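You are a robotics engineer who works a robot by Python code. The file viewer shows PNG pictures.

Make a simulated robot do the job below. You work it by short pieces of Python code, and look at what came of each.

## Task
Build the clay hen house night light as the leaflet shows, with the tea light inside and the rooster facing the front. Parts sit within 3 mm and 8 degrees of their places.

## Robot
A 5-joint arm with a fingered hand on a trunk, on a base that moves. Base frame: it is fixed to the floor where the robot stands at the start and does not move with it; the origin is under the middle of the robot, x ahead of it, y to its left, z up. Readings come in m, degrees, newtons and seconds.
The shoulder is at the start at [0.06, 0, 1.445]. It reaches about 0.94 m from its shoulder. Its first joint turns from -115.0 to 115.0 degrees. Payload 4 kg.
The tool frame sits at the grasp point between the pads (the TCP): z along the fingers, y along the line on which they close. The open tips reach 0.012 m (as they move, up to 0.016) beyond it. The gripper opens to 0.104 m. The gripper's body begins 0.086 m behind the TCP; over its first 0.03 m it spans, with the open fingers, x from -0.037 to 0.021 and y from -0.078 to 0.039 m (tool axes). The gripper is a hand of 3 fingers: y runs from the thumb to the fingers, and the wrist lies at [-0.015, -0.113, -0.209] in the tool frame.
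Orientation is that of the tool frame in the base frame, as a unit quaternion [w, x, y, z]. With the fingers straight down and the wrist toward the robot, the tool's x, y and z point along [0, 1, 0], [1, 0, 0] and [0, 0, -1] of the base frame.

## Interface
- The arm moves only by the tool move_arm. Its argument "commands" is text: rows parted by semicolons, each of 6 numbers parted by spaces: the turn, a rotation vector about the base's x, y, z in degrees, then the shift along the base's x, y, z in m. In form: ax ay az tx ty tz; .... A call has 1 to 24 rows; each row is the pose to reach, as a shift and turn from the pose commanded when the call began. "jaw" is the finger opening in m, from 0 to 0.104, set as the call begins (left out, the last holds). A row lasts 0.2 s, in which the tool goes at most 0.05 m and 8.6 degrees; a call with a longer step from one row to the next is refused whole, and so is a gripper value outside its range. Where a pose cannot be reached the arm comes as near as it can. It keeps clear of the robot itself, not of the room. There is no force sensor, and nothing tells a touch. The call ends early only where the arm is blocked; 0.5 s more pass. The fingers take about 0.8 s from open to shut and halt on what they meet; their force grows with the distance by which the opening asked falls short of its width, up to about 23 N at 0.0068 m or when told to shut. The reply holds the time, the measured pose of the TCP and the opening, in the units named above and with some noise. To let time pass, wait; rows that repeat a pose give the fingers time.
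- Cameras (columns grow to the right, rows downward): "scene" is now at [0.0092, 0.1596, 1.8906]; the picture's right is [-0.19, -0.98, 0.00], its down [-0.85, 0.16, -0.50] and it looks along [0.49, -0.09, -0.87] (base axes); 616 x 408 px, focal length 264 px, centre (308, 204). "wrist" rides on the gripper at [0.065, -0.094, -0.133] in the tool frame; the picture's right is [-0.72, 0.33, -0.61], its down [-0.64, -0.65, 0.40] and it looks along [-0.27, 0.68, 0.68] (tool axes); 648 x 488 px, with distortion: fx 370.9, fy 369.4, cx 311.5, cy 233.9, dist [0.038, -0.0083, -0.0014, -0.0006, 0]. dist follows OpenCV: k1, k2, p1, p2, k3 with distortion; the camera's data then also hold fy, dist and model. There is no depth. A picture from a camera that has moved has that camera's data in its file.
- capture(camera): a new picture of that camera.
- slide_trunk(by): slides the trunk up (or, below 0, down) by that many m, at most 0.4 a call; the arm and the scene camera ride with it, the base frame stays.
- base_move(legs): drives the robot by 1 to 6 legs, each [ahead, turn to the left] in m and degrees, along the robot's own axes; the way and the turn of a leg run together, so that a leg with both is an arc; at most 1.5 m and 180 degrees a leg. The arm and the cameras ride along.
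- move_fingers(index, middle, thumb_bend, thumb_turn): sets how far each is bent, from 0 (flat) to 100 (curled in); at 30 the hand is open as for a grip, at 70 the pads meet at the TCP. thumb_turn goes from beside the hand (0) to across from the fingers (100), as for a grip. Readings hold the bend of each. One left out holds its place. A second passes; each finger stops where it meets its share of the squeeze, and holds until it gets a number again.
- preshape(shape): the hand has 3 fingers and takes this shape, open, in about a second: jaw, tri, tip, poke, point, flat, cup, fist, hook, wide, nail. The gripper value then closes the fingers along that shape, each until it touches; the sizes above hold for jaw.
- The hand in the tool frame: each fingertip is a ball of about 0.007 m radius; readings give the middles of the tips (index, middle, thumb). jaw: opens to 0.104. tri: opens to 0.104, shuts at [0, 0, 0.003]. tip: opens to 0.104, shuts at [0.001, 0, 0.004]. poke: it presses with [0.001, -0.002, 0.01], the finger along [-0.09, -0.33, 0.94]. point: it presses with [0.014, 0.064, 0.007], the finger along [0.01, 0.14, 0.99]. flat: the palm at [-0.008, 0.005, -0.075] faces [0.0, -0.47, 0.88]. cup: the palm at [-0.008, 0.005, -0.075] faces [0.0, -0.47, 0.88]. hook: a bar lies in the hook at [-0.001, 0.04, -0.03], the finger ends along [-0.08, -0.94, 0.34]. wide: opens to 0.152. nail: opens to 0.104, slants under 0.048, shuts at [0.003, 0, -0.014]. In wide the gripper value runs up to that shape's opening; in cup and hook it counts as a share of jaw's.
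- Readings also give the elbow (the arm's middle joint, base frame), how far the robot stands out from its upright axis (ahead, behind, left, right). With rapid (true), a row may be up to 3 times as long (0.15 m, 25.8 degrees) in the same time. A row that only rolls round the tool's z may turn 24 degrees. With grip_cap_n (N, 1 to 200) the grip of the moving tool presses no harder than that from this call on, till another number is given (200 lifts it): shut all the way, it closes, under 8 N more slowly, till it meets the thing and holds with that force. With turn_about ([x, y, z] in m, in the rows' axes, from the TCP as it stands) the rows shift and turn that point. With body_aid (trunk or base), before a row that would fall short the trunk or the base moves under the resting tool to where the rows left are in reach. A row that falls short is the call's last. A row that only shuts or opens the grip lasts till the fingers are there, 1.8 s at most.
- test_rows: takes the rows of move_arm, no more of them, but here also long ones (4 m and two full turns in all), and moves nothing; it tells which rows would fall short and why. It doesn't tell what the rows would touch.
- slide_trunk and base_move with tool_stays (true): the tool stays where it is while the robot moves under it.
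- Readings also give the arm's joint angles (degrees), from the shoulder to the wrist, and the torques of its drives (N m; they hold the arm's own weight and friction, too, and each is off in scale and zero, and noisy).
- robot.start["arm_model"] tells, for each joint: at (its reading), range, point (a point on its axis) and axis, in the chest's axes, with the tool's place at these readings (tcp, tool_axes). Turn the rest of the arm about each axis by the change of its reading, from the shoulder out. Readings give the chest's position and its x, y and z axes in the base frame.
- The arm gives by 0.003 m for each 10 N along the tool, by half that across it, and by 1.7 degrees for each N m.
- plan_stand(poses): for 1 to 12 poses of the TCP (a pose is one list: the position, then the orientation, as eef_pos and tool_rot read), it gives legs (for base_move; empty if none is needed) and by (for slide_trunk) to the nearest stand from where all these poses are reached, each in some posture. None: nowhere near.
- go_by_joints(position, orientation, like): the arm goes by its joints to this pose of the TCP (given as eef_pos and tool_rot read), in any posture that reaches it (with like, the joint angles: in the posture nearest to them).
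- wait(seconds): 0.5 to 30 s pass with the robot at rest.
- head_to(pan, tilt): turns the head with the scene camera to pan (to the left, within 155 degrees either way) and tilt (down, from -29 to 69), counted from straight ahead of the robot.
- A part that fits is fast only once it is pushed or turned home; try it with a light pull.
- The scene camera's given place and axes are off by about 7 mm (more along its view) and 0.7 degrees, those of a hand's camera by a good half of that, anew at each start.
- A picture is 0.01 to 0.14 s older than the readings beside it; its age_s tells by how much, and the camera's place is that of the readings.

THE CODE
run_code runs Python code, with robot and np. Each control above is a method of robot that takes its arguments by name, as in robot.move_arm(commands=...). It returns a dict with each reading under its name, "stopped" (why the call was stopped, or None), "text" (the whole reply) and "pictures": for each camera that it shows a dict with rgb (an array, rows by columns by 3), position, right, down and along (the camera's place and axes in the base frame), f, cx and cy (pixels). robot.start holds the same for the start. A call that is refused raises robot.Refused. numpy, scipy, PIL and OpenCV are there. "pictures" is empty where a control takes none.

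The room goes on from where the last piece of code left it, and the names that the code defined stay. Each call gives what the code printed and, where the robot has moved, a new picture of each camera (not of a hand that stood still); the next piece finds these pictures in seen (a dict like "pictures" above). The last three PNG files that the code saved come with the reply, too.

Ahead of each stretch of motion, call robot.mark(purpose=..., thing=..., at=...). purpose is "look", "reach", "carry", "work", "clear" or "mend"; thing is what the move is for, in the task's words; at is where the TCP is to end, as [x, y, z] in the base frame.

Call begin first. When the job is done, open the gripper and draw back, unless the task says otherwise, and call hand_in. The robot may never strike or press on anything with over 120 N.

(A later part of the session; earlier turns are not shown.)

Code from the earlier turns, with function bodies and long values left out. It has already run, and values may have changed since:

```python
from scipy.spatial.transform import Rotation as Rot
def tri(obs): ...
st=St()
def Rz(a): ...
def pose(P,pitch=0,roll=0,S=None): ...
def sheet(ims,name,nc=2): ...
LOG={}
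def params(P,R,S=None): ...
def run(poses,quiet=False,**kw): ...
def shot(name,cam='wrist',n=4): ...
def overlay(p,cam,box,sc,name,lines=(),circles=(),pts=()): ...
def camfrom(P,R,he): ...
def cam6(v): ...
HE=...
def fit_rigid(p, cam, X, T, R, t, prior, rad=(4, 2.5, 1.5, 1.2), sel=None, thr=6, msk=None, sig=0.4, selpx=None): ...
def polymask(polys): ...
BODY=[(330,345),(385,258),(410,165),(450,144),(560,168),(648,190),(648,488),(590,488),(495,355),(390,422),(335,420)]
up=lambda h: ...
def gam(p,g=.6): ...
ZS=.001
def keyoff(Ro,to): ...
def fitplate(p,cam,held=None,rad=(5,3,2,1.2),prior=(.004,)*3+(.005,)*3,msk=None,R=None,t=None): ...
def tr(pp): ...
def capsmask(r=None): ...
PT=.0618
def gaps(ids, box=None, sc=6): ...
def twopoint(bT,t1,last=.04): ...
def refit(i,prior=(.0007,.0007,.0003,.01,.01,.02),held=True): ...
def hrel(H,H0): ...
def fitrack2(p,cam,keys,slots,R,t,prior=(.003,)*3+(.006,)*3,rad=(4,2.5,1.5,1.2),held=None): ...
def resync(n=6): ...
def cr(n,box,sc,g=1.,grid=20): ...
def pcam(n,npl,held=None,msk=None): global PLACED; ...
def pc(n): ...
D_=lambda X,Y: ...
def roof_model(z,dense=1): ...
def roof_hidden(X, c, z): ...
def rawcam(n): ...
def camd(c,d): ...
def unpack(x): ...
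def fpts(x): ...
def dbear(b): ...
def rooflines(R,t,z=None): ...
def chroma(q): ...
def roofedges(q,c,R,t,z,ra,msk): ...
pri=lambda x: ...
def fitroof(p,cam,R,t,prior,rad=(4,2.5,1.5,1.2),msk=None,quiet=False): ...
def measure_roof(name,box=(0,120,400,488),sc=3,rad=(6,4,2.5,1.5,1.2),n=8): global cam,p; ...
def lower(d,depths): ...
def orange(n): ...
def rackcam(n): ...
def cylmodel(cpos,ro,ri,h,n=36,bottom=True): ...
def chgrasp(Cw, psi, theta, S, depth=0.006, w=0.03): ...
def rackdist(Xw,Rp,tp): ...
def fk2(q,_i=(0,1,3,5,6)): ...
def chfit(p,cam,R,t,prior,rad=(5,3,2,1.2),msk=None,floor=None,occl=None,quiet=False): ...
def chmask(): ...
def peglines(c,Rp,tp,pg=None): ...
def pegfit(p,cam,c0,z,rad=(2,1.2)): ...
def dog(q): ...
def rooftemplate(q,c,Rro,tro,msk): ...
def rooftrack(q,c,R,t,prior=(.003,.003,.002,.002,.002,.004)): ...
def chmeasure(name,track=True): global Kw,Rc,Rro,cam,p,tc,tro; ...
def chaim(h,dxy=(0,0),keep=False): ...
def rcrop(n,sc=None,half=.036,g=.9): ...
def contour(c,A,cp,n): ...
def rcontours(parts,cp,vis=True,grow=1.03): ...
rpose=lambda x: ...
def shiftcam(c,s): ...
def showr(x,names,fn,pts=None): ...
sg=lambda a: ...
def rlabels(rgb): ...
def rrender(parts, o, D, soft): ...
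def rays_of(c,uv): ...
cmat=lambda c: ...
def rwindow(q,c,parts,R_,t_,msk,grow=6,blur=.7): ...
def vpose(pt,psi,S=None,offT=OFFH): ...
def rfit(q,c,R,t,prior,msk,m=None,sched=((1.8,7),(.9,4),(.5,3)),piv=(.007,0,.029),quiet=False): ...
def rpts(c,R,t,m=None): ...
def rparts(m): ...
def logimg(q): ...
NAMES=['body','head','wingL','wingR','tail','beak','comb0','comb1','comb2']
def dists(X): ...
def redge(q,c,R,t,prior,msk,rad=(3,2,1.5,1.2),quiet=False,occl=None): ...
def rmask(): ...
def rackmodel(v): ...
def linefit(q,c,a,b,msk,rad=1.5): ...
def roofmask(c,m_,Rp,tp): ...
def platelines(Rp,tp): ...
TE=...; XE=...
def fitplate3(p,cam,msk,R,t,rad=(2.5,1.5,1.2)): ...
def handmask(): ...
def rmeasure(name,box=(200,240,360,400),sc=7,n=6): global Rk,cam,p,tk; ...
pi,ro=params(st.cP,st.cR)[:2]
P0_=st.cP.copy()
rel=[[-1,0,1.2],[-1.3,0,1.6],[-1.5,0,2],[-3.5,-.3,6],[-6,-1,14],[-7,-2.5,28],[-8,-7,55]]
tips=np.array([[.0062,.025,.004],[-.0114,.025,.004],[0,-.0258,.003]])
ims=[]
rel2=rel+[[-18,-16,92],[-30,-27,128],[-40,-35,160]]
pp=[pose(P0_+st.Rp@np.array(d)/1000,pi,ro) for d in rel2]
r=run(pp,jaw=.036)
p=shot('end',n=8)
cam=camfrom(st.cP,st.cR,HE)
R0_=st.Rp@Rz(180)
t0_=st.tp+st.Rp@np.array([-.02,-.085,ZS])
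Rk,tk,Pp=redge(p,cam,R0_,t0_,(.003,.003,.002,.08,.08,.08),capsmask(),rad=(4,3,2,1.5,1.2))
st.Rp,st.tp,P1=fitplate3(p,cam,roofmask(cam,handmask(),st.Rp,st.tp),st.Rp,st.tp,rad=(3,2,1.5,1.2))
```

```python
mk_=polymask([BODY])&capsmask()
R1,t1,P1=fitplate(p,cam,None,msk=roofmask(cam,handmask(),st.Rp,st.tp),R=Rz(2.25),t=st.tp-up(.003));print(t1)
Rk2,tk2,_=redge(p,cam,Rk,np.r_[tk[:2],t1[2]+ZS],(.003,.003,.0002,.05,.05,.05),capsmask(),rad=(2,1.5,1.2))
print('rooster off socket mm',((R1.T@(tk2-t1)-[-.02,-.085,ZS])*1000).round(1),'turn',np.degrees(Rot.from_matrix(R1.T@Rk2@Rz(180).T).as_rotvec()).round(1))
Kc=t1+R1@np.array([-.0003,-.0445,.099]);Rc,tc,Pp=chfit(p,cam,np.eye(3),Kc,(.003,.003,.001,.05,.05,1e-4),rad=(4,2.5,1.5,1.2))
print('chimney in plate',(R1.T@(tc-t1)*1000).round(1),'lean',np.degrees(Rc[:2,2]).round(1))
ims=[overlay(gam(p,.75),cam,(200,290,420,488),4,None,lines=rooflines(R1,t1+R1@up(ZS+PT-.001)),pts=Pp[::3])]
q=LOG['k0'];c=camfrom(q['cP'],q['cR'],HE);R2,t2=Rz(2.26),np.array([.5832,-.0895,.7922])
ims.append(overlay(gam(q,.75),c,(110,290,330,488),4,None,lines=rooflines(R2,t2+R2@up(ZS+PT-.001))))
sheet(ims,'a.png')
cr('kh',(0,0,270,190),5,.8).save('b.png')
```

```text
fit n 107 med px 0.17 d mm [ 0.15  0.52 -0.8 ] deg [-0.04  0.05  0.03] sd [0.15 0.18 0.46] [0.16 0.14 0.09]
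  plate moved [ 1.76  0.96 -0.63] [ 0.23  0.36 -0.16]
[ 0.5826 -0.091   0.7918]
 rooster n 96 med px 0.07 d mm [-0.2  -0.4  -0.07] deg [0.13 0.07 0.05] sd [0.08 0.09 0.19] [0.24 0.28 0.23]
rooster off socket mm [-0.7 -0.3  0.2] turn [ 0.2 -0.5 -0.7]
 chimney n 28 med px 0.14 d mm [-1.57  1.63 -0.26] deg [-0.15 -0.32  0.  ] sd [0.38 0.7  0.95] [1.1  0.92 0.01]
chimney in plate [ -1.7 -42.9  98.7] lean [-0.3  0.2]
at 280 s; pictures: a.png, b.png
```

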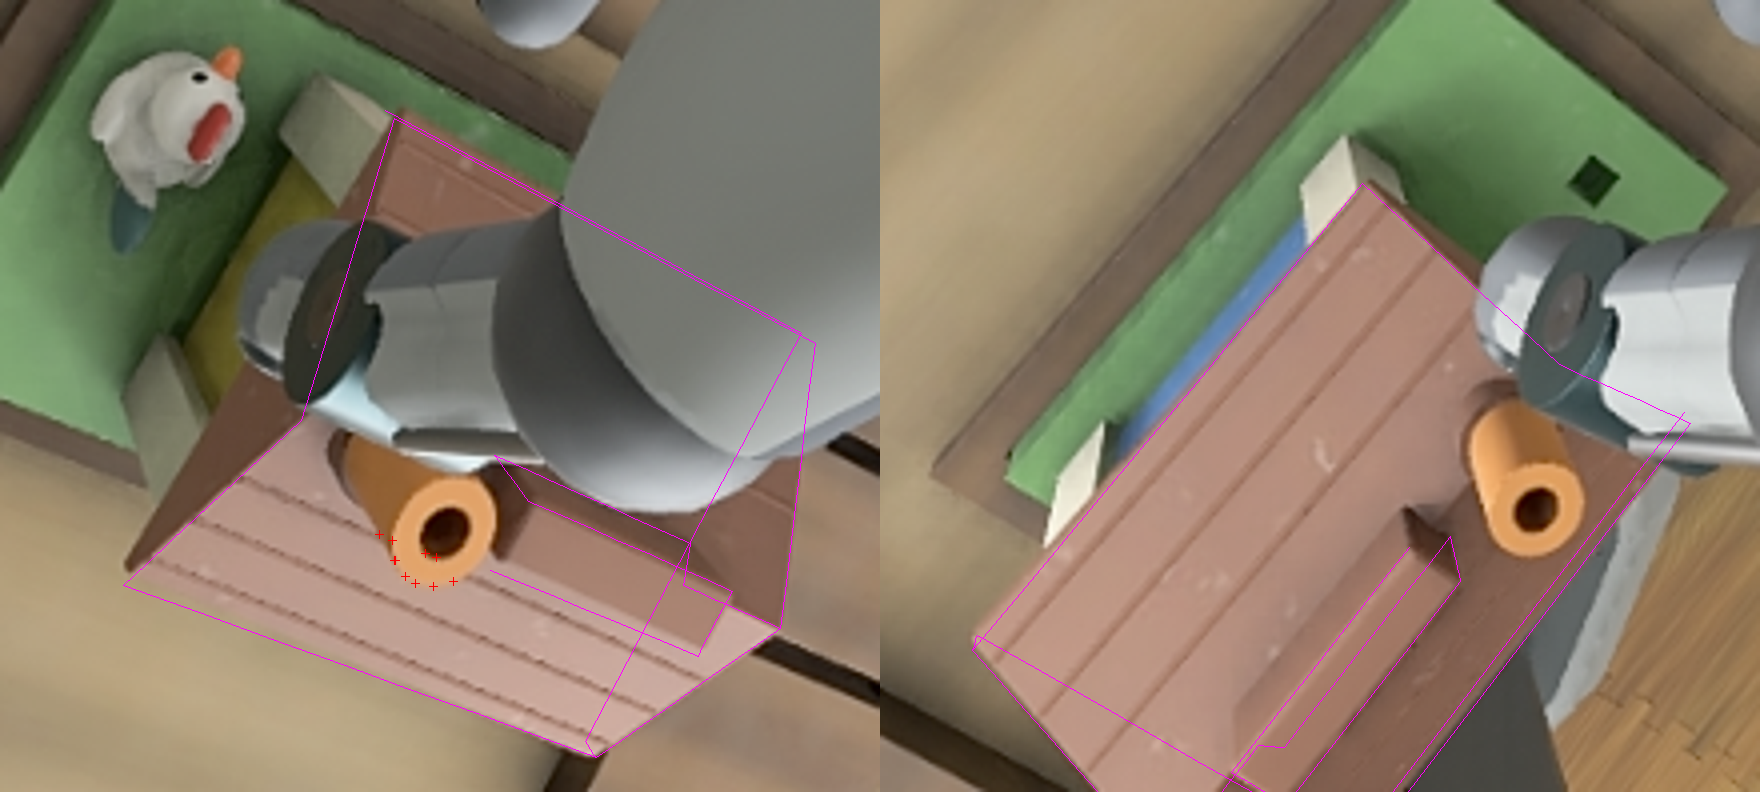

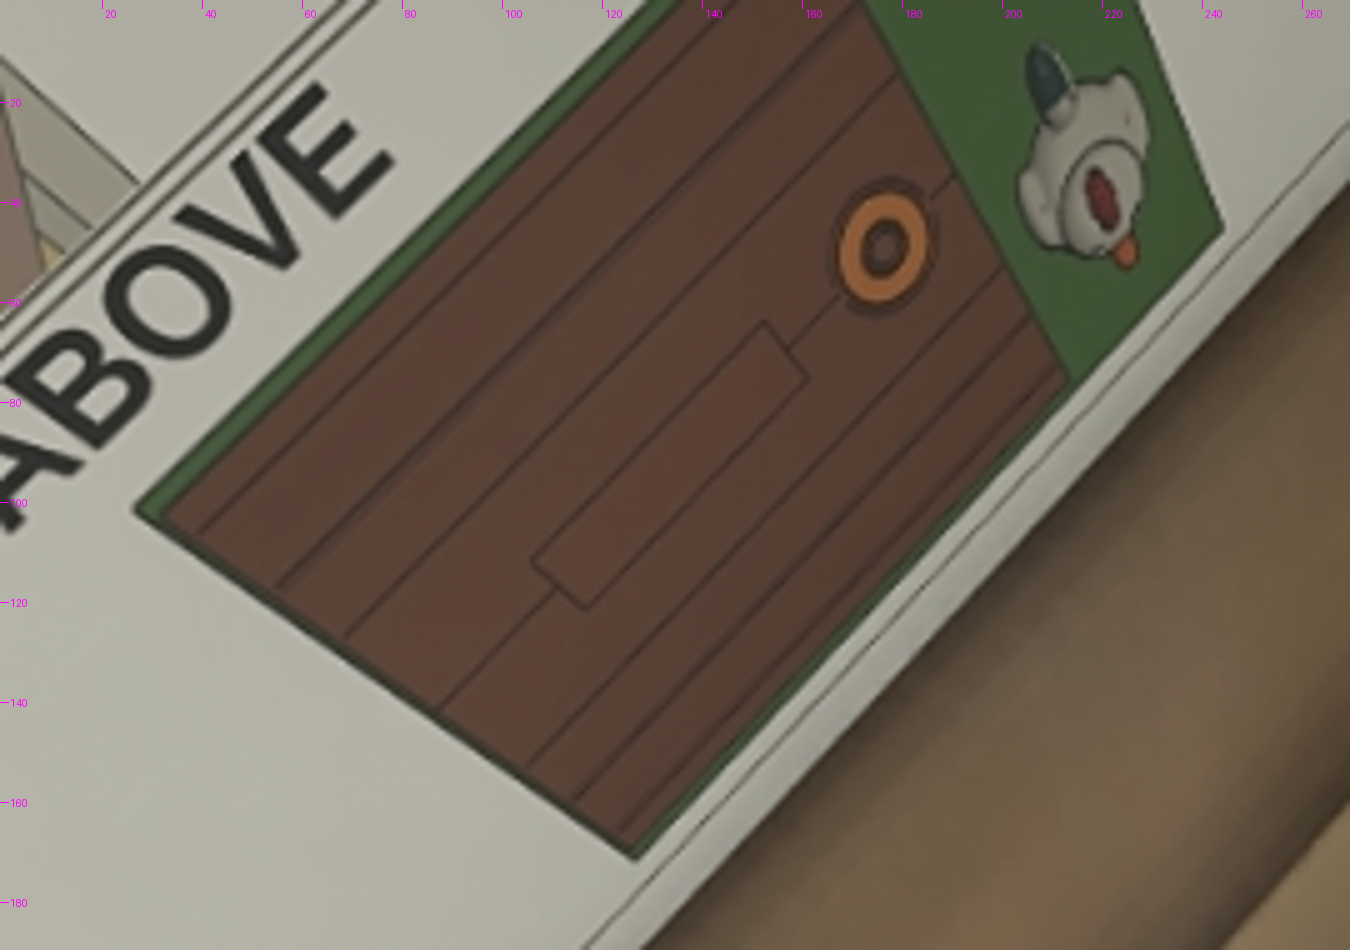

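```python
def incam(c,R,t): return cam6(np.r_[R.T@(c['position']-t),Rot.from_matrix(R.T@cmat(c)).as_rotvec()])
def holec(q,u):
    g=q['rgb'].astype(float)[...,0];vv,uu=np.mgrid[:488,:648];m=(np.hypot(uu-u[0],vv-u[1])<9)&(g<140);return uu[m].mean(),vv[m].mean()
R1b,t1b,_=fit_rigid(p,cam,XE,TE,Rz(2.25),t1,(.003,.003,.001,.0015,.0015,.01),rad=(2,1.2),thr=3,msk=roofmask(cam,handmask(),R1,t1))
for Ra,ta in((R1,t1),(R1b,t1b)):
    X,e=tri([(incam(cam,Ra,ta),*holec(p,(311,422))),(incam(c,R2,t2),*holec(q,(273.5,417)))]);print((X*1000).round(1),np.round(np.array(e)*1000,2))
```

```text
fit n 130 med px 0.07 d mm [-1.48 -0.57  2.27] deg [-0.01 -0.03 -0.02] sd [0.16 0.11 0.35] [0.08 0.08 0.09]
[ -2.  -43.4 124.7] [0.47 0.47]
[ -1.1 -44.6 125.3] [0.49 0.49]
at 280 s; pictures: none, as the robot has not moved
```

Request:
hand_in()

```text
Handed in.
```

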